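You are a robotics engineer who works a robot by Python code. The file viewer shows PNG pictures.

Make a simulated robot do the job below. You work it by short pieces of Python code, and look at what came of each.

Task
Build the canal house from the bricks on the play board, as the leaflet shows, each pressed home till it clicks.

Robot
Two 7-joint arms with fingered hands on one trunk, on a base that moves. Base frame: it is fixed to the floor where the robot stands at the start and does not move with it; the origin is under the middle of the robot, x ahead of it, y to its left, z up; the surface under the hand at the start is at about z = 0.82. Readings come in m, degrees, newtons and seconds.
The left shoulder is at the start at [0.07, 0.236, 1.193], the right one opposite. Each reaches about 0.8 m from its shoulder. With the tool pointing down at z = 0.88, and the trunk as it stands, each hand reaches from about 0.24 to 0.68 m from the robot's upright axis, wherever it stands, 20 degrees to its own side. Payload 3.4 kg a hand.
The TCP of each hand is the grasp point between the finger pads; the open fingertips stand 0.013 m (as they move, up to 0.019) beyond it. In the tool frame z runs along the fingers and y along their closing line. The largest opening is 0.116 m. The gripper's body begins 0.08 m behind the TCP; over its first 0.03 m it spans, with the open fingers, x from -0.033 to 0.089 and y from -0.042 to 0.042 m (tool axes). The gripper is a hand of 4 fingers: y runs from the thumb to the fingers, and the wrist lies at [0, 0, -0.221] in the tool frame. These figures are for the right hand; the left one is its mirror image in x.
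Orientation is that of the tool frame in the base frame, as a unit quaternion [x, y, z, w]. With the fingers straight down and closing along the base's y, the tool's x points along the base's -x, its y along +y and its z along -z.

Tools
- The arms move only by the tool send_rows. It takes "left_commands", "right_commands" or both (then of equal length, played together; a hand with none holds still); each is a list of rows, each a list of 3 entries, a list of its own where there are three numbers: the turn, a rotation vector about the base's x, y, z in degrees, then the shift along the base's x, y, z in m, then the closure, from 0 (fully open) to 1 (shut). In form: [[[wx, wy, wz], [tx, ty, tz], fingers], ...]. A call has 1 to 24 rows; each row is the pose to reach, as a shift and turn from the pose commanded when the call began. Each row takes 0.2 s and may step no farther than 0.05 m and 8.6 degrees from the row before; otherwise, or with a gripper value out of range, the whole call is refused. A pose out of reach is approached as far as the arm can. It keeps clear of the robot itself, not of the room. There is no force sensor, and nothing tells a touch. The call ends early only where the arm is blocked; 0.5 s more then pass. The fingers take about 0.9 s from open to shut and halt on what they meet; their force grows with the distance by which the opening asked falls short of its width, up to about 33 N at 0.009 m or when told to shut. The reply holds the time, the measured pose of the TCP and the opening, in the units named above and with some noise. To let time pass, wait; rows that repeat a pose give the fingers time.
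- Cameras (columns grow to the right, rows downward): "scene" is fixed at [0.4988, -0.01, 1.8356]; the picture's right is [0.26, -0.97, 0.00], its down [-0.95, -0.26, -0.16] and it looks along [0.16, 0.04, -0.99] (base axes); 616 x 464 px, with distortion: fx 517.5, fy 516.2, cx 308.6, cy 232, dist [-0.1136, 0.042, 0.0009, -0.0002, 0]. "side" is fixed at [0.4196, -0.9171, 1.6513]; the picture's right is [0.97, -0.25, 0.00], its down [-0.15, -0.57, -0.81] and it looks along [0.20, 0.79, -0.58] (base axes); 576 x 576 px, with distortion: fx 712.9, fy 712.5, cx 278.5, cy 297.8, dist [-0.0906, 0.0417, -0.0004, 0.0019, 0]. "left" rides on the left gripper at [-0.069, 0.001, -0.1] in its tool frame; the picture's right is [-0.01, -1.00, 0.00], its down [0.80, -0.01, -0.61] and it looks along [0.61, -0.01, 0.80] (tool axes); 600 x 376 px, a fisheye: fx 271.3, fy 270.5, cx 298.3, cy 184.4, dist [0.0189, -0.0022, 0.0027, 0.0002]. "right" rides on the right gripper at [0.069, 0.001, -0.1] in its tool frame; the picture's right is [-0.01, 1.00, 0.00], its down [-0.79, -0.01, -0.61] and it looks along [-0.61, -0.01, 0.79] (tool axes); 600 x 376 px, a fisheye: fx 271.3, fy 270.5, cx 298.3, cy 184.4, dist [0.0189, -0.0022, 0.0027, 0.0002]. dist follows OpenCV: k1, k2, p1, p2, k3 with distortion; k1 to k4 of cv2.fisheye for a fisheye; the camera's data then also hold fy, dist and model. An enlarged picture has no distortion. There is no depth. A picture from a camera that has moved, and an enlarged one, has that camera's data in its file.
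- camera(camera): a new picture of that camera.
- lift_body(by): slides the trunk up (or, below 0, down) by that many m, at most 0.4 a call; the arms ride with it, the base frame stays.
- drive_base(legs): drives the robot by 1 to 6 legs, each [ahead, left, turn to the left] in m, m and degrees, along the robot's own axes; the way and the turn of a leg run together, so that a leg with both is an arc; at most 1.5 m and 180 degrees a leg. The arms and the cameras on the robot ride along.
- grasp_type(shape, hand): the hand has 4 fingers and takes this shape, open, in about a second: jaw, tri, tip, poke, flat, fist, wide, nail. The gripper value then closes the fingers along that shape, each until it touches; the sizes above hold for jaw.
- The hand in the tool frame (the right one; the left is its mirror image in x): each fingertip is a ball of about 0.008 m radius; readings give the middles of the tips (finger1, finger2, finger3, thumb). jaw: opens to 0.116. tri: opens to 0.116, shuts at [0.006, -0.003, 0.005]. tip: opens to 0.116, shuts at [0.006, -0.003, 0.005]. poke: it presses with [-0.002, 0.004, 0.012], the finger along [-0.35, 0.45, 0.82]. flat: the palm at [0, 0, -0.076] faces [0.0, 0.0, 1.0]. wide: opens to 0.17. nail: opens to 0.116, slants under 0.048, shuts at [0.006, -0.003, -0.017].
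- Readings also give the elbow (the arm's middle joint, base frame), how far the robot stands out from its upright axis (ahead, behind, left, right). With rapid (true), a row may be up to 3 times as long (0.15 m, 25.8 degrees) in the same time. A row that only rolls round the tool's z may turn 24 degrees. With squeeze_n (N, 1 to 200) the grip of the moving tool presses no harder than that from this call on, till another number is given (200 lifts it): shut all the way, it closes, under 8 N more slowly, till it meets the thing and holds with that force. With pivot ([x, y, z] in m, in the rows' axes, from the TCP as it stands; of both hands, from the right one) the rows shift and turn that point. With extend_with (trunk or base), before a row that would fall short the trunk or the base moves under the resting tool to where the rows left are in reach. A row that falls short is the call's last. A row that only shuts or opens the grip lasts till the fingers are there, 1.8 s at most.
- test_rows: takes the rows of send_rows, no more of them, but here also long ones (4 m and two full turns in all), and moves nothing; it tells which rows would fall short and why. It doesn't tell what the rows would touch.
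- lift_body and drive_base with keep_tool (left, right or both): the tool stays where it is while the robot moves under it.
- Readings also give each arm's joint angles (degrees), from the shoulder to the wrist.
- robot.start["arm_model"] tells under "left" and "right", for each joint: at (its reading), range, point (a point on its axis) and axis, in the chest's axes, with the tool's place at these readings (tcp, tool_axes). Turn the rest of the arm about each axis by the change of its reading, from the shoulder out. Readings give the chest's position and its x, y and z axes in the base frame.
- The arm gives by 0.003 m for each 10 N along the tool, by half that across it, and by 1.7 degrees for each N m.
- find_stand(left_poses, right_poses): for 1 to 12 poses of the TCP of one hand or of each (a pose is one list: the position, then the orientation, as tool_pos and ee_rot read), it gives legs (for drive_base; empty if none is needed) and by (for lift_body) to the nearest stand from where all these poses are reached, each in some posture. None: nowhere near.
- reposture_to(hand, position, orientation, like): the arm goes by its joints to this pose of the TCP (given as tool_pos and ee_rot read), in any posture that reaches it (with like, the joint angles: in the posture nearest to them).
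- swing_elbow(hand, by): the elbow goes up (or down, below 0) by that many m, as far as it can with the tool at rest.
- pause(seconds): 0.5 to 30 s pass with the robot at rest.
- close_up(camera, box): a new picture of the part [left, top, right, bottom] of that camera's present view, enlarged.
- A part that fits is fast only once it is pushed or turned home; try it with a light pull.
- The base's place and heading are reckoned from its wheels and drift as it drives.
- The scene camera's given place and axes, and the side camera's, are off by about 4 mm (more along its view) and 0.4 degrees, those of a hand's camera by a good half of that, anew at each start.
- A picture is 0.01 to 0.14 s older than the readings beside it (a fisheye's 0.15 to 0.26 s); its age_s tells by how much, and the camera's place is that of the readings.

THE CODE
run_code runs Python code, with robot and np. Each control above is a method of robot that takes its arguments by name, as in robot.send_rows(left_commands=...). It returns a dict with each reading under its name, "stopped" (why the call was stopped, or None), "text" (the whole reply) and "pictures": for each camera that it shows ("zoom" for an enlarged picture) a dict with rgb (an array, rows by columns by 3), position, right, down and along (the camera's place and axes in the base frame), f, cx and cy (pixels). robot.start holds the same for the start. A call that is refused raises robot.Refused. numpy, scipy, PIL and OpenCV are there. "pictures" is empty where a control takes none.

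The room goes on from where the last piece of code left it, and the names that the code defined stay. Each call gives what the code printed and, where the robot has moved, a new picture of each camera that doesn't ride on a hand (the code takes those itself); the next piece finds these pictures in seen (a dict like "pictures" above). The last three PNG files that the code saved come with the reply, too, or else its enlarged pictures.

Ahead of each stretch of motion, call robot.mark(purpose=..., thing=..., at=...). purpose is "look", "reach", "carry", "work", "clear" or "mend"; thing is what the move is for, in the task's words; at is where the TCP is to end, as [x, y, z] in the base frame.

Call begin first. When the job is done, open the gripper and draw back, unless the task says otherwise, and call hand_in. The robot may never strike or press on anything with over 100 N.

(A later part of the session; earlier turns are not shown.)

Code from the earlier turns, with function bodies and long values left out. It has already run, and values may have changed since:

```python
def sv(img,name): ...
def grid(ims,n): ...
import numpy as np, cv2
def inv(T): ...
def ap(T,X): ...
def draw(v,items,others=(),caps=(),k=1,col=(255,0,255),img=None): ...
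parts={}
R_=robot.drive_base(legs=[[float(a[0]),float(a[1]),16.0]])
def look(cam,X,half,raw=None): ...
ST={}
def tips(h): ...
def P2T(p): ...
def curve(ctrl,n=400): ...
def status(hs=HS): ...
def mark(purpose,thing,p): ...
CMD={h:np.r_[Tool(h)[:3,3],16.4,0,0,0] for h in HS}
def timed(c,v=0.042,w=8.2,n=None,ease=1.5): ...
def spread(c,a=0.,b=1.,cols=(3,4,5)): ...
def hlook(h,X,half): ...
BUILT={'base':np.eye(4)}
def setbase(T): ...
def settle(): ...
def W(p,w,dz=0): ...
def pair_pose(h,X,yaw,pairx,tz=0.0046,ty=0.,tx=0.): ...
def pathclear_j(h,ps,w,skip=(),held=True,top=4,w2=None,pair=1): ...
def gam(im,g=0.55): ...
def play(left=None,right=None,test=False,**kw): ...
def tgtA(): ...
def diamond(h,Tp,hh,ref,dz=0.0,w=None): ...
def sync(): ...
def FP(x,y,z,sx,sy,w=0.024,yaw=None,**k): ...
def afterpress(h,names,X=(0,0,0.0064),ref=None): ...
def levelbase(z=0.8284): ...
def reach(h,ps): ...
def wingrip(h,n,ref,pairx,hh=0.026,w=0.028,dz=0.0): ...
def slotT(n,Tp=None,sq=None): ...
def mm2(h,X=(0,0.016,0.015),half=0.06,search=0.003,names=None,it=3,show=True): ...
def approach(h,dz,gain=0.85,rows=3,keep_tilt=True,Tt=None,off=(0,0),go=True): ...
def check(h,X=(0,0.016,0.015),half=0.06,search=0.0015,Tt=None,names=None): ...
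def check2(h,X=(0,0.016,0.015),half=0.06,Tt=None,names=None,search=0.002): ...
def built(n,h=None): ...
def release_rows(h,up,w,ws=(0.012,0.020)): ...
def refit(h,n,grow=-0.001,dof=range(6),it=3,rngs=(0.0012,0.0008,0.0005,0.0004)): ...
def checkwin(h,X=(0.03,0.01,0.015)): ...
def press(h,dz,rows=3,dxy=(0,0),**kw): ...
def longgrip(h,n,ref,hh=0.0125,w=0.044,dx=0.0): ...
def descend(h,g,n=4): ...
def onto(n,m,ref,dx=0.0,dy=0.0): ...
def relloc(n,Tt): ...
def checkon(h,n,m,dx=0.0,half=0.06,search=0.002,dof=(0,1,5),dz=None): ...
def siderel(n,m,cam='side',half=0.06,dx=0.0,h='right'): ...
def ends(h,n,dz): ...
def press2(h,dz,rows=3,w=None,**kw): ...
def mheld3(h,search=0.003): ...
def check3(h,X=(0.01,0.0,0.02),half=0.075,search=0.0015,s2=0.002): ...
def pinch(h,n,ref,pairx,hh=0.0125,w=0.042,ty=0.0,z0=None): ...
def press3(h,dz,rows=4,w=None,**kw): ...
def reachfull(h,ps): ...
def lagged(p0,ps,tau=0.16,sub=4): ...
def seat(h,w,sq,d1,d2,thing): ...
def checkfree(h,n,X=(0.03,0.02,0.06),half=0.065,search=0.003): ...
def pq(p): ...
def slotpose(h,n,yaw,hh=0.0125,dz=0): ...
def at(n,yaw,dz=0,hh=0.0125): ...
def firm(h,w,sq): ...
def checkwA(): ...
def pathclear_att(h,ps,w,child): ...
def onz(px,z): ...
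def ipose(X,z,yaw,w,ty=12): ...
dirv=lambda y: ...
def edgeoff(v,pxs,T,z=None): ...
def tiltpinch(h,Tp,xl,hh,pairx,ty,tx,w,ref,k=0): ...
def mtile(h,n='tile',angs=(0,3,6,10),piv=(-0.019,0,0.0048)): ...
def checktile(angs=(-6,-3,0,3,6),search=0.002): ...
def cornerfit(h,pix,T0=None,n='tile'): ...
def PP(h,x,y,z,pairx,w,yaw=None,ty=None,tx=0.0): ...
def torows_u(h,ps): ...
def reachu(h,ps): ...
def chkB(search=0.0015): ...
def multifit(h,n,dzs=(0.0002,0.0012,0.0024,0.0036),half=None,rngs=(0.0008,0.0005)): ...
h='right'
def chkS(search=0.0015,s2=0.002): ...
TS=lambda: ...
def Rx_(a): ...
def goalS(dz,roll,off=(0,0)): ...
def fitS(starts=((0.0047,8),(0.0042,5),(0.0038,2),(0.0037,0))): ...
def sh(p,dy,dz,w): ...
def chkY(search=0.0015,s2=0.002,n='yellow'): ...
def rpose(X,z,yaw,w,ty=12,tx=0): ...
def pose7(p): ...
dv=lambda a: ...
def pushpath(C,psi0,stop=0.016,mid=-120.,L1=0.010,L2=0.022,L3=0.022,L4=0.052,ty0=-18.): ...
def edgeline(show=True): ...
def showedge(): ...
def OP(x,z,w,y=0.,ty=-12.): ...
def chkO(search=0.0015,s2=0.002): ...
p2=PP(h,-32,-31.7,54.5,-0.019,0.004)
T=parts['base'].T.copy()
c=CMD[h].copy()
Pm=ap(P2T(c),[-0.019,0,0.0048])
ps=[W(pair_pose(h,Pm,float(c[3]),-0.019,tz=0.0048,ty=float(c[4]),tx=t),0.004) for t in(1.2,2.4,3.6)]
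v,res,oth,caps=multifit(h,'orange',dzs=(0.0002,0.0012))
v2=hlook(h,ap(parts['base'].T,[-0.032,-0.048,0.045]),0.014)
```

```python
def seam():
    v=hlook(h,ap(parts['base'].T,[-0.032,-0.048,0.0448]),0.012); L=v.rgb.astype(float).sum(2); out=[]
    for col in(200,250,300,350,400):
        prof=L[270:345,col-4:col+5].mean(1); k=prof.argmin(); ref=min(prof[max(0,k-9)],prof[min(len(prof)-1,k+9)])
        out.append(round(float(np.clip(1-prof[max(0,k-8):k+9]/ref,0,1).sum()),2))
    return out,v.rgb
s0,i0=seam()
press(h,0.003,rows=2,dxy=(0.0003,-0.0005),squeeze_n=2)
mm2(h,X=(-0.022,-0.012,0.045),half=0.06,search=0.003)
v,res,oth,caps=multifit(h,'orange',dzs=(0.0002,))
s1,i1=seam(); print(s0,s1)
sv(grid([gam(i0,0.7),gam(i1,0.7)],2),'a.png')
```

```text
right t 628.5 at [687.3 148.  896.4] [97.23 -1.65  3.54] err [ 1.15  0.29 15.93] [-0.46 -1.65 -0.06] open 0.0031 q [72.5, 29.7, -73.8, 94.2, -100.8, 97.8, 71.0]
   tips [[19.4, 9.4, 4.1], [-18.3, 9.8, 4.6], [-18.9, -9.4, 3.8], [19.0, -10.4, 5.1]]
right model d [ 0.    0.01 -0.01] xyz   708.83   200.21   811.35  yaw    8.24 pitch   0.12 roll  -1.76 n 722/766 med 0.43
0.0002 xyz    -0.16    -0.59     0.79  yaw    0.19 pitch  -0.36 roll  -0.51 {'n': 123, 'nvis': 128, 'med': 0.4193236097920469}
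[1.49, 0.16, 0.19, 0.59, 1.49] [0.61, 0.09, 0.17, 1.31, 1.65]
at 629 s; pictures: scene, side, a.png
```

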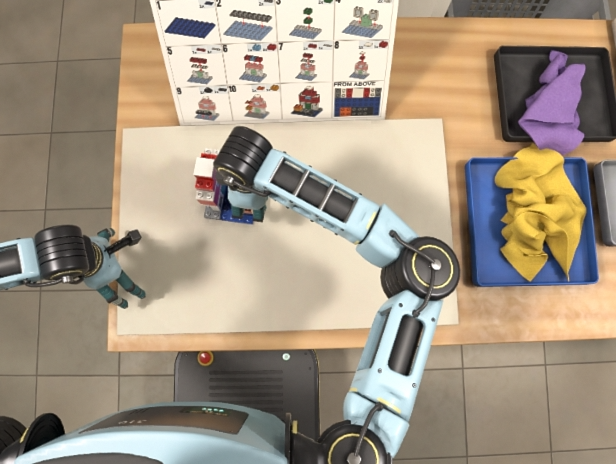

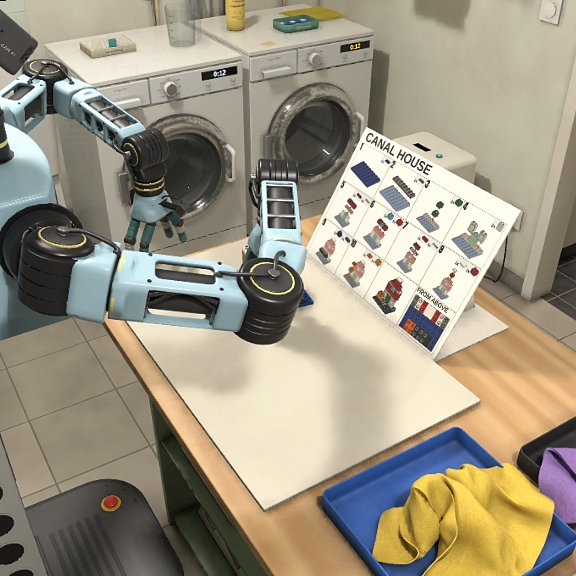

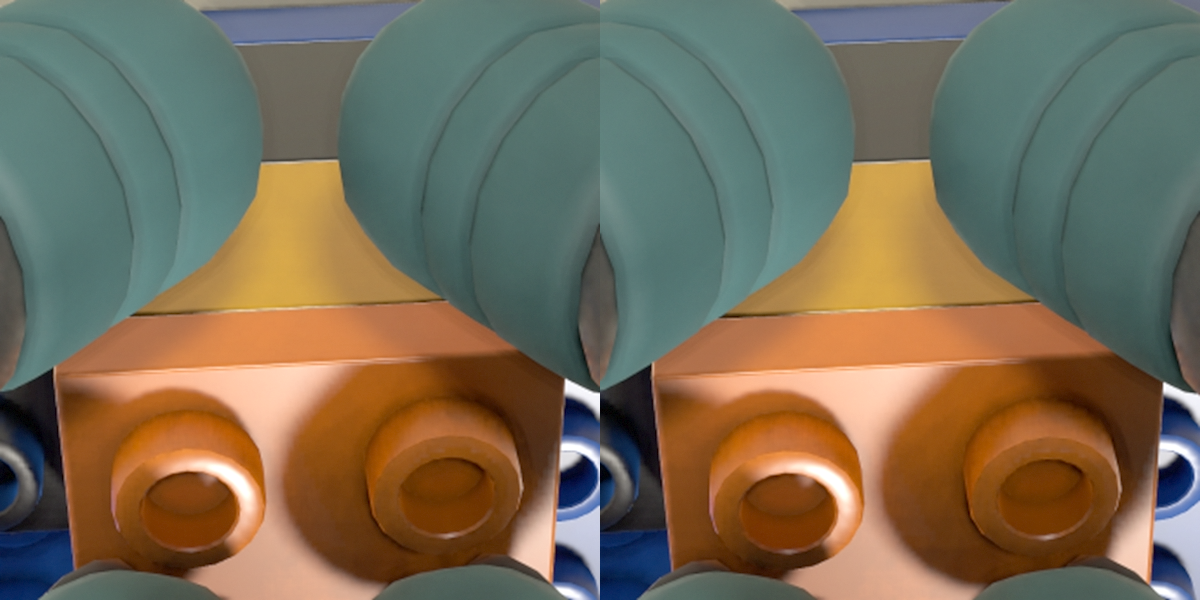

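```python
built('orange'); levelbase()
c=CMD[h].copy(); L0=CMD['left'].copy()
La=W(c,0.004,0.026); Rf=np.r_[0.56,-0.33,0.935,35.,0.,0.,0.]
a1=sh(c,-0.005,0.06,0.004); a2=Rf.copy(); a2[:3]=[0.66,-0.05,0.96]
cR=spread(curve([La,a1,a2,Rf]),0.2,1.0,cols=(3,4,5,6))
psR=np.vstack([W(c,0.004,0.008),W(c,0.004,0.016),La,timed(cR,v=0.042,w=8,ease=2.2)])
Lf=L0.copy(); Lf[2]+=0.08
psL=np.vstack([[L0]*3,timed(np.array([L0,Lf]),n=len(psR)-3)])
print(len(psR),pathclear_j(h,psR[2:7],0.01,top=4),pathclear_j(h,psR[7:],0.116,top=3))
t=play(left=psL,right=psR,test=True); print(t[:60]); assert t.startswith('every')
mark('clear','orange plate',Rf)
play(left=psL,right=psR,squeeze_n=5); settle(); status()
B=parts['base'].T
v1=look('side',ap(B,[0,0,0.065]),0.10); v2=look('side',ap(B,[-0.025,-0.032,0.03]),0.04); v3=look('scene',ap(B,[0,0,0.05]),0.10)
sv(grid([gam(v1.rgb,0.7),gam(v2.rgb,0.6),gam(v3.rgb,0.7)],3),'a.png')
```

```text
18 {'orange': 9.2, 'yellow': 15.6, 'tile': 31.9, 'black': 34.6} {'board': 92.5, 'leaflet': 197.8}
every row is in reach
left fingertips at the last pose, as n
left t 633.9 at [500.  362.2 959. ] [-45.2    0.24   0.08] err [ 0.02  2.19 -1.01] [-0.2   0.24  0.08] open 0.1156 q [104.5, 57.8, -98.0, 132.0, -81.4, 88.2, -78.1]
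   tips [[-18.8, 65.9, 5.3], [19.4, 66.4, 4.7], [19.1, -65.6, 5.0], [-19.4, -65.6, 5.2]]
right t 633.9 at [ 560.  -330.5  933.6] [34.64 -0.12  0.15] err [ 0.05 -0.5  -1.36] [-0.36 -0.12  0.15] open 0.1157 q [70.6, 132.9, -79.4, 127.1, -81.6, 79.1, 66.3]
   tips [[18.4, 66.3, 4.9], [-18.2, 66.0, 4.8], [-19.7, -65.7, 4.1], [19.8, -66.5, 4.9]]
at 634 s; pictures: scene, side, a.png
```

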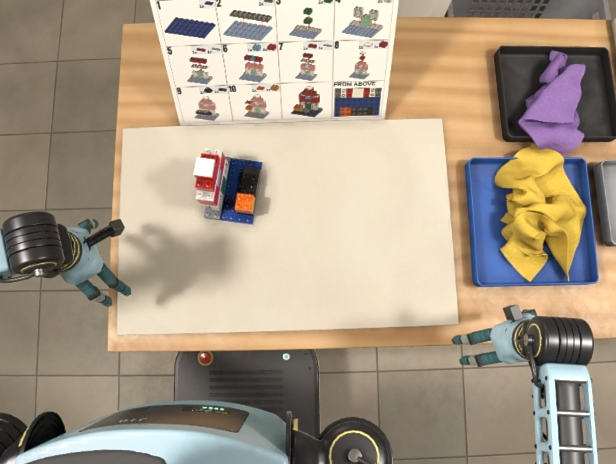

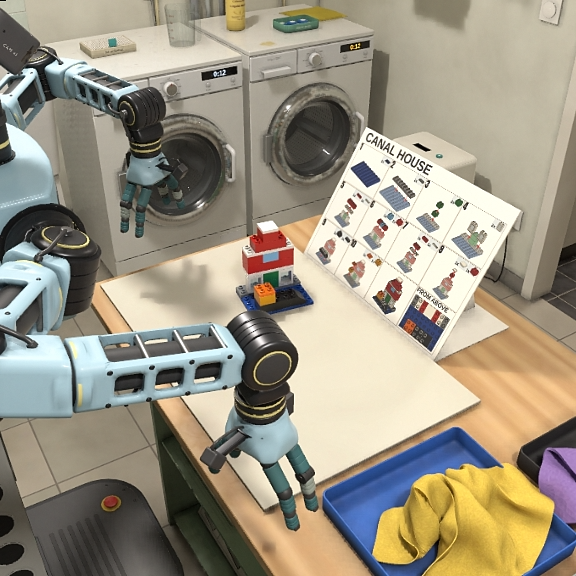

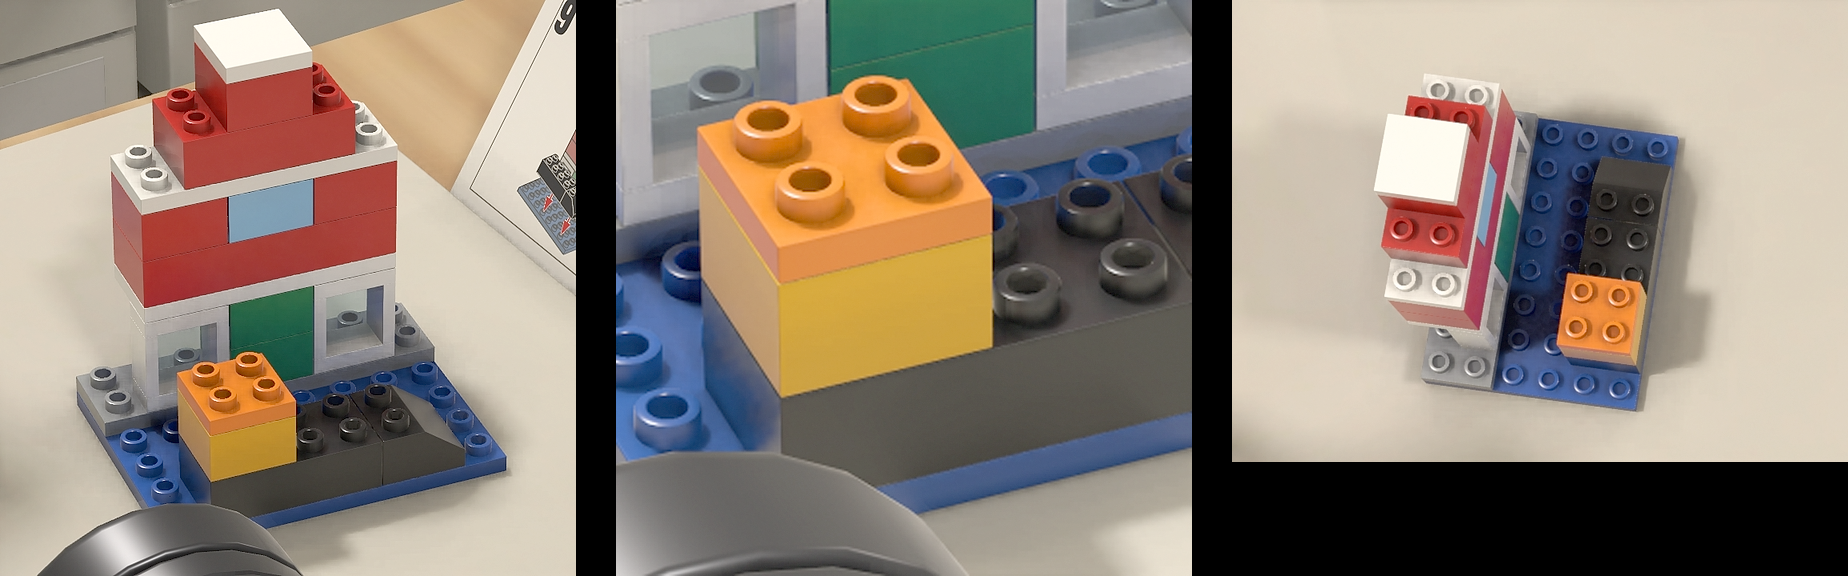

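```python
ims=[]
for X in([-0.035,0.016,0.03],[0.035,0.016,0.03],[0.035,-0.04,0.012],[-0.03,0.016,0.085],[0.03,0.016,0.085],[0,0.02,0.125]):
    ims.append(gam(look('side',ap(B,X),0.04).rgb,0.75))
sv(grid(ims,3),'a.png')
r=robot.close_up(camera='side',box=[362,265,452,355])['pictures']['zoom']['rgb']
r2=robot.close_up(camera='scene',box=[280,72,390,122])['pictures']['zoom']['rgb']
sv(grid([gam(r,0.8),gam(r2,0.8),gam(v1.rgb,0.7)],3),'b.png')
print(sorted(BUILT),len(BUILT),len(parts))
```

```text
['base', 'black', 'greenA', 'greenB', 'greyA', 'greyB', 'lblue', 'orange', 'red4', 'red6', 'redA', 'redB', 'redC', 'slope', 'tile', 'whiteA', 'whiteB', 'winA', 'winB', 'yellow'] 20 20
at 634 s; pictures: a.png, b.png
```

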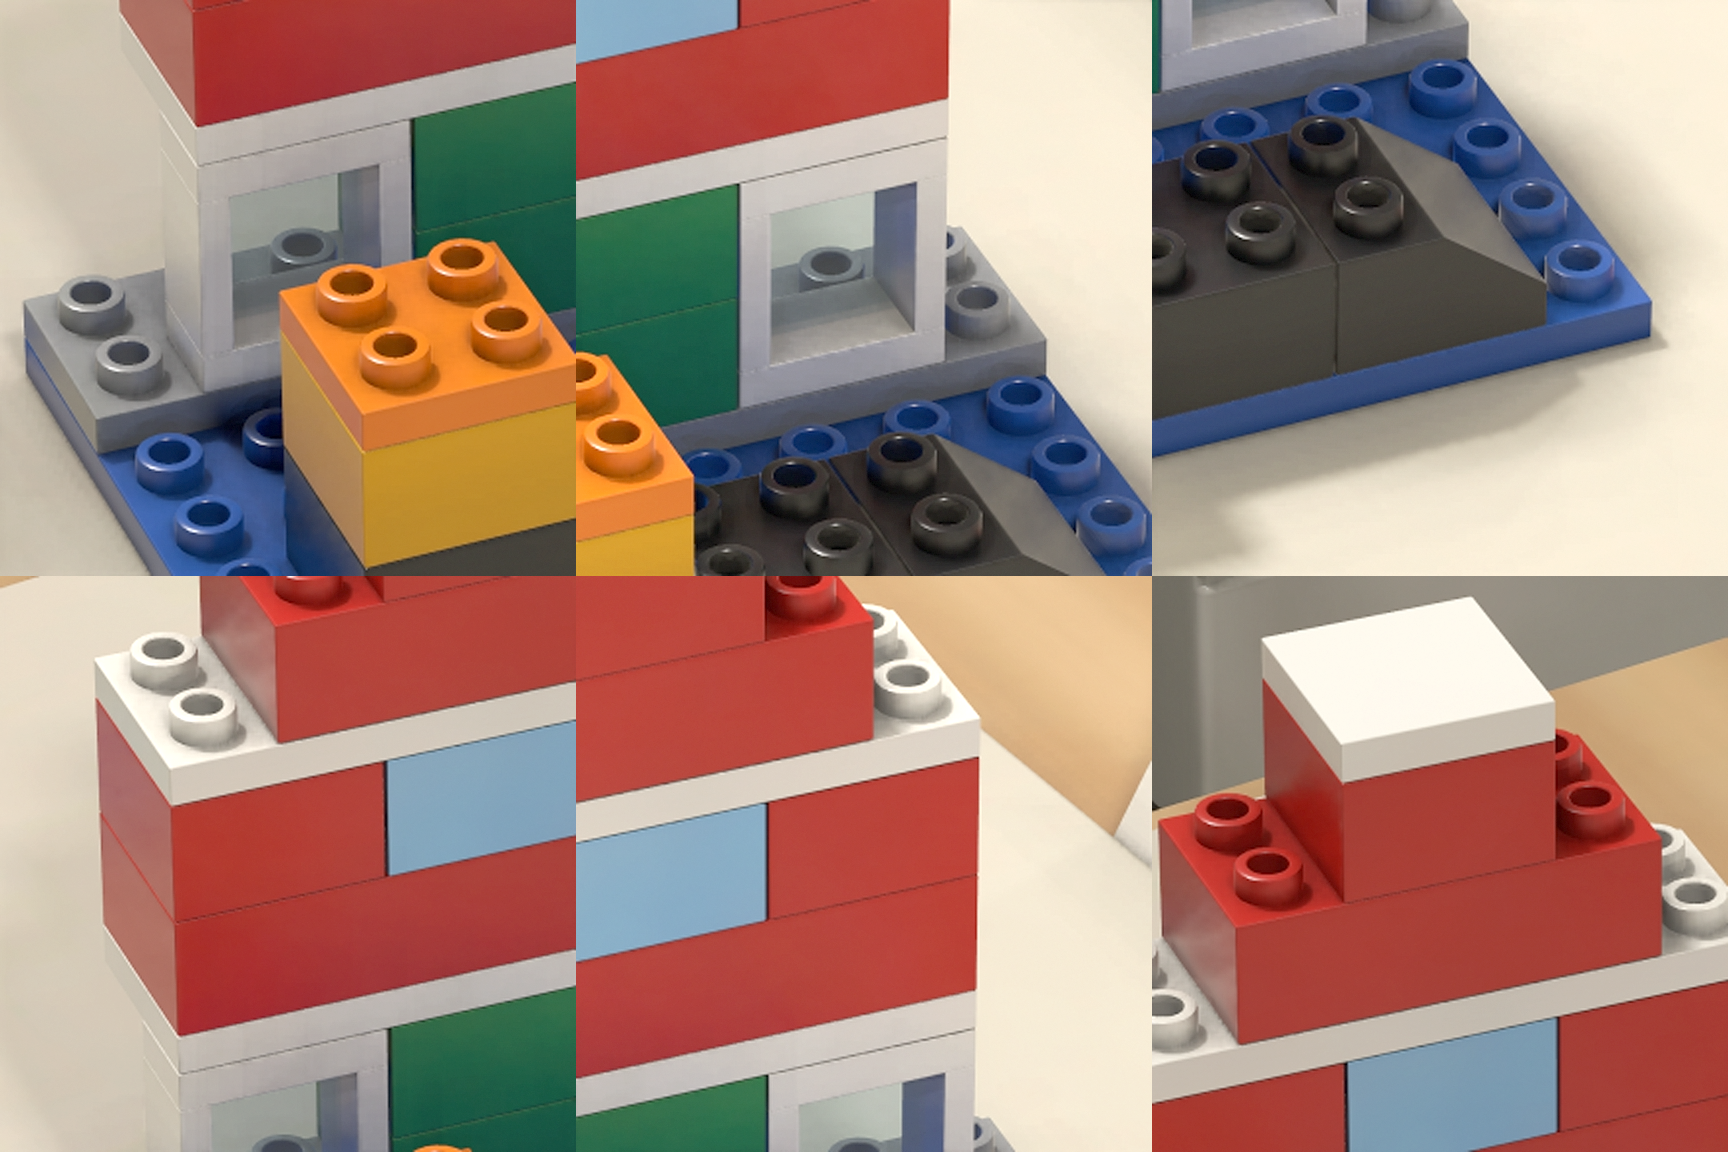

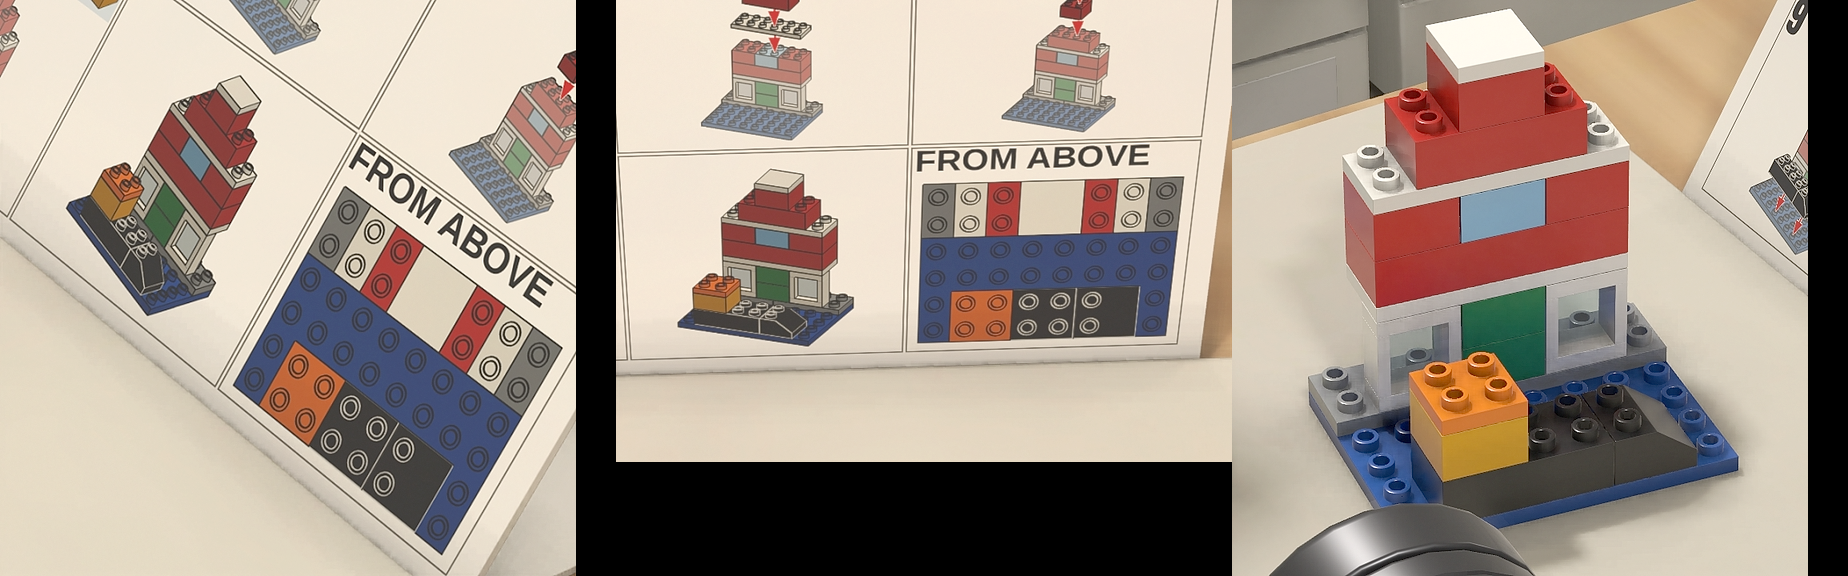

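Request:
hand_in()

```text
Handed in.
```

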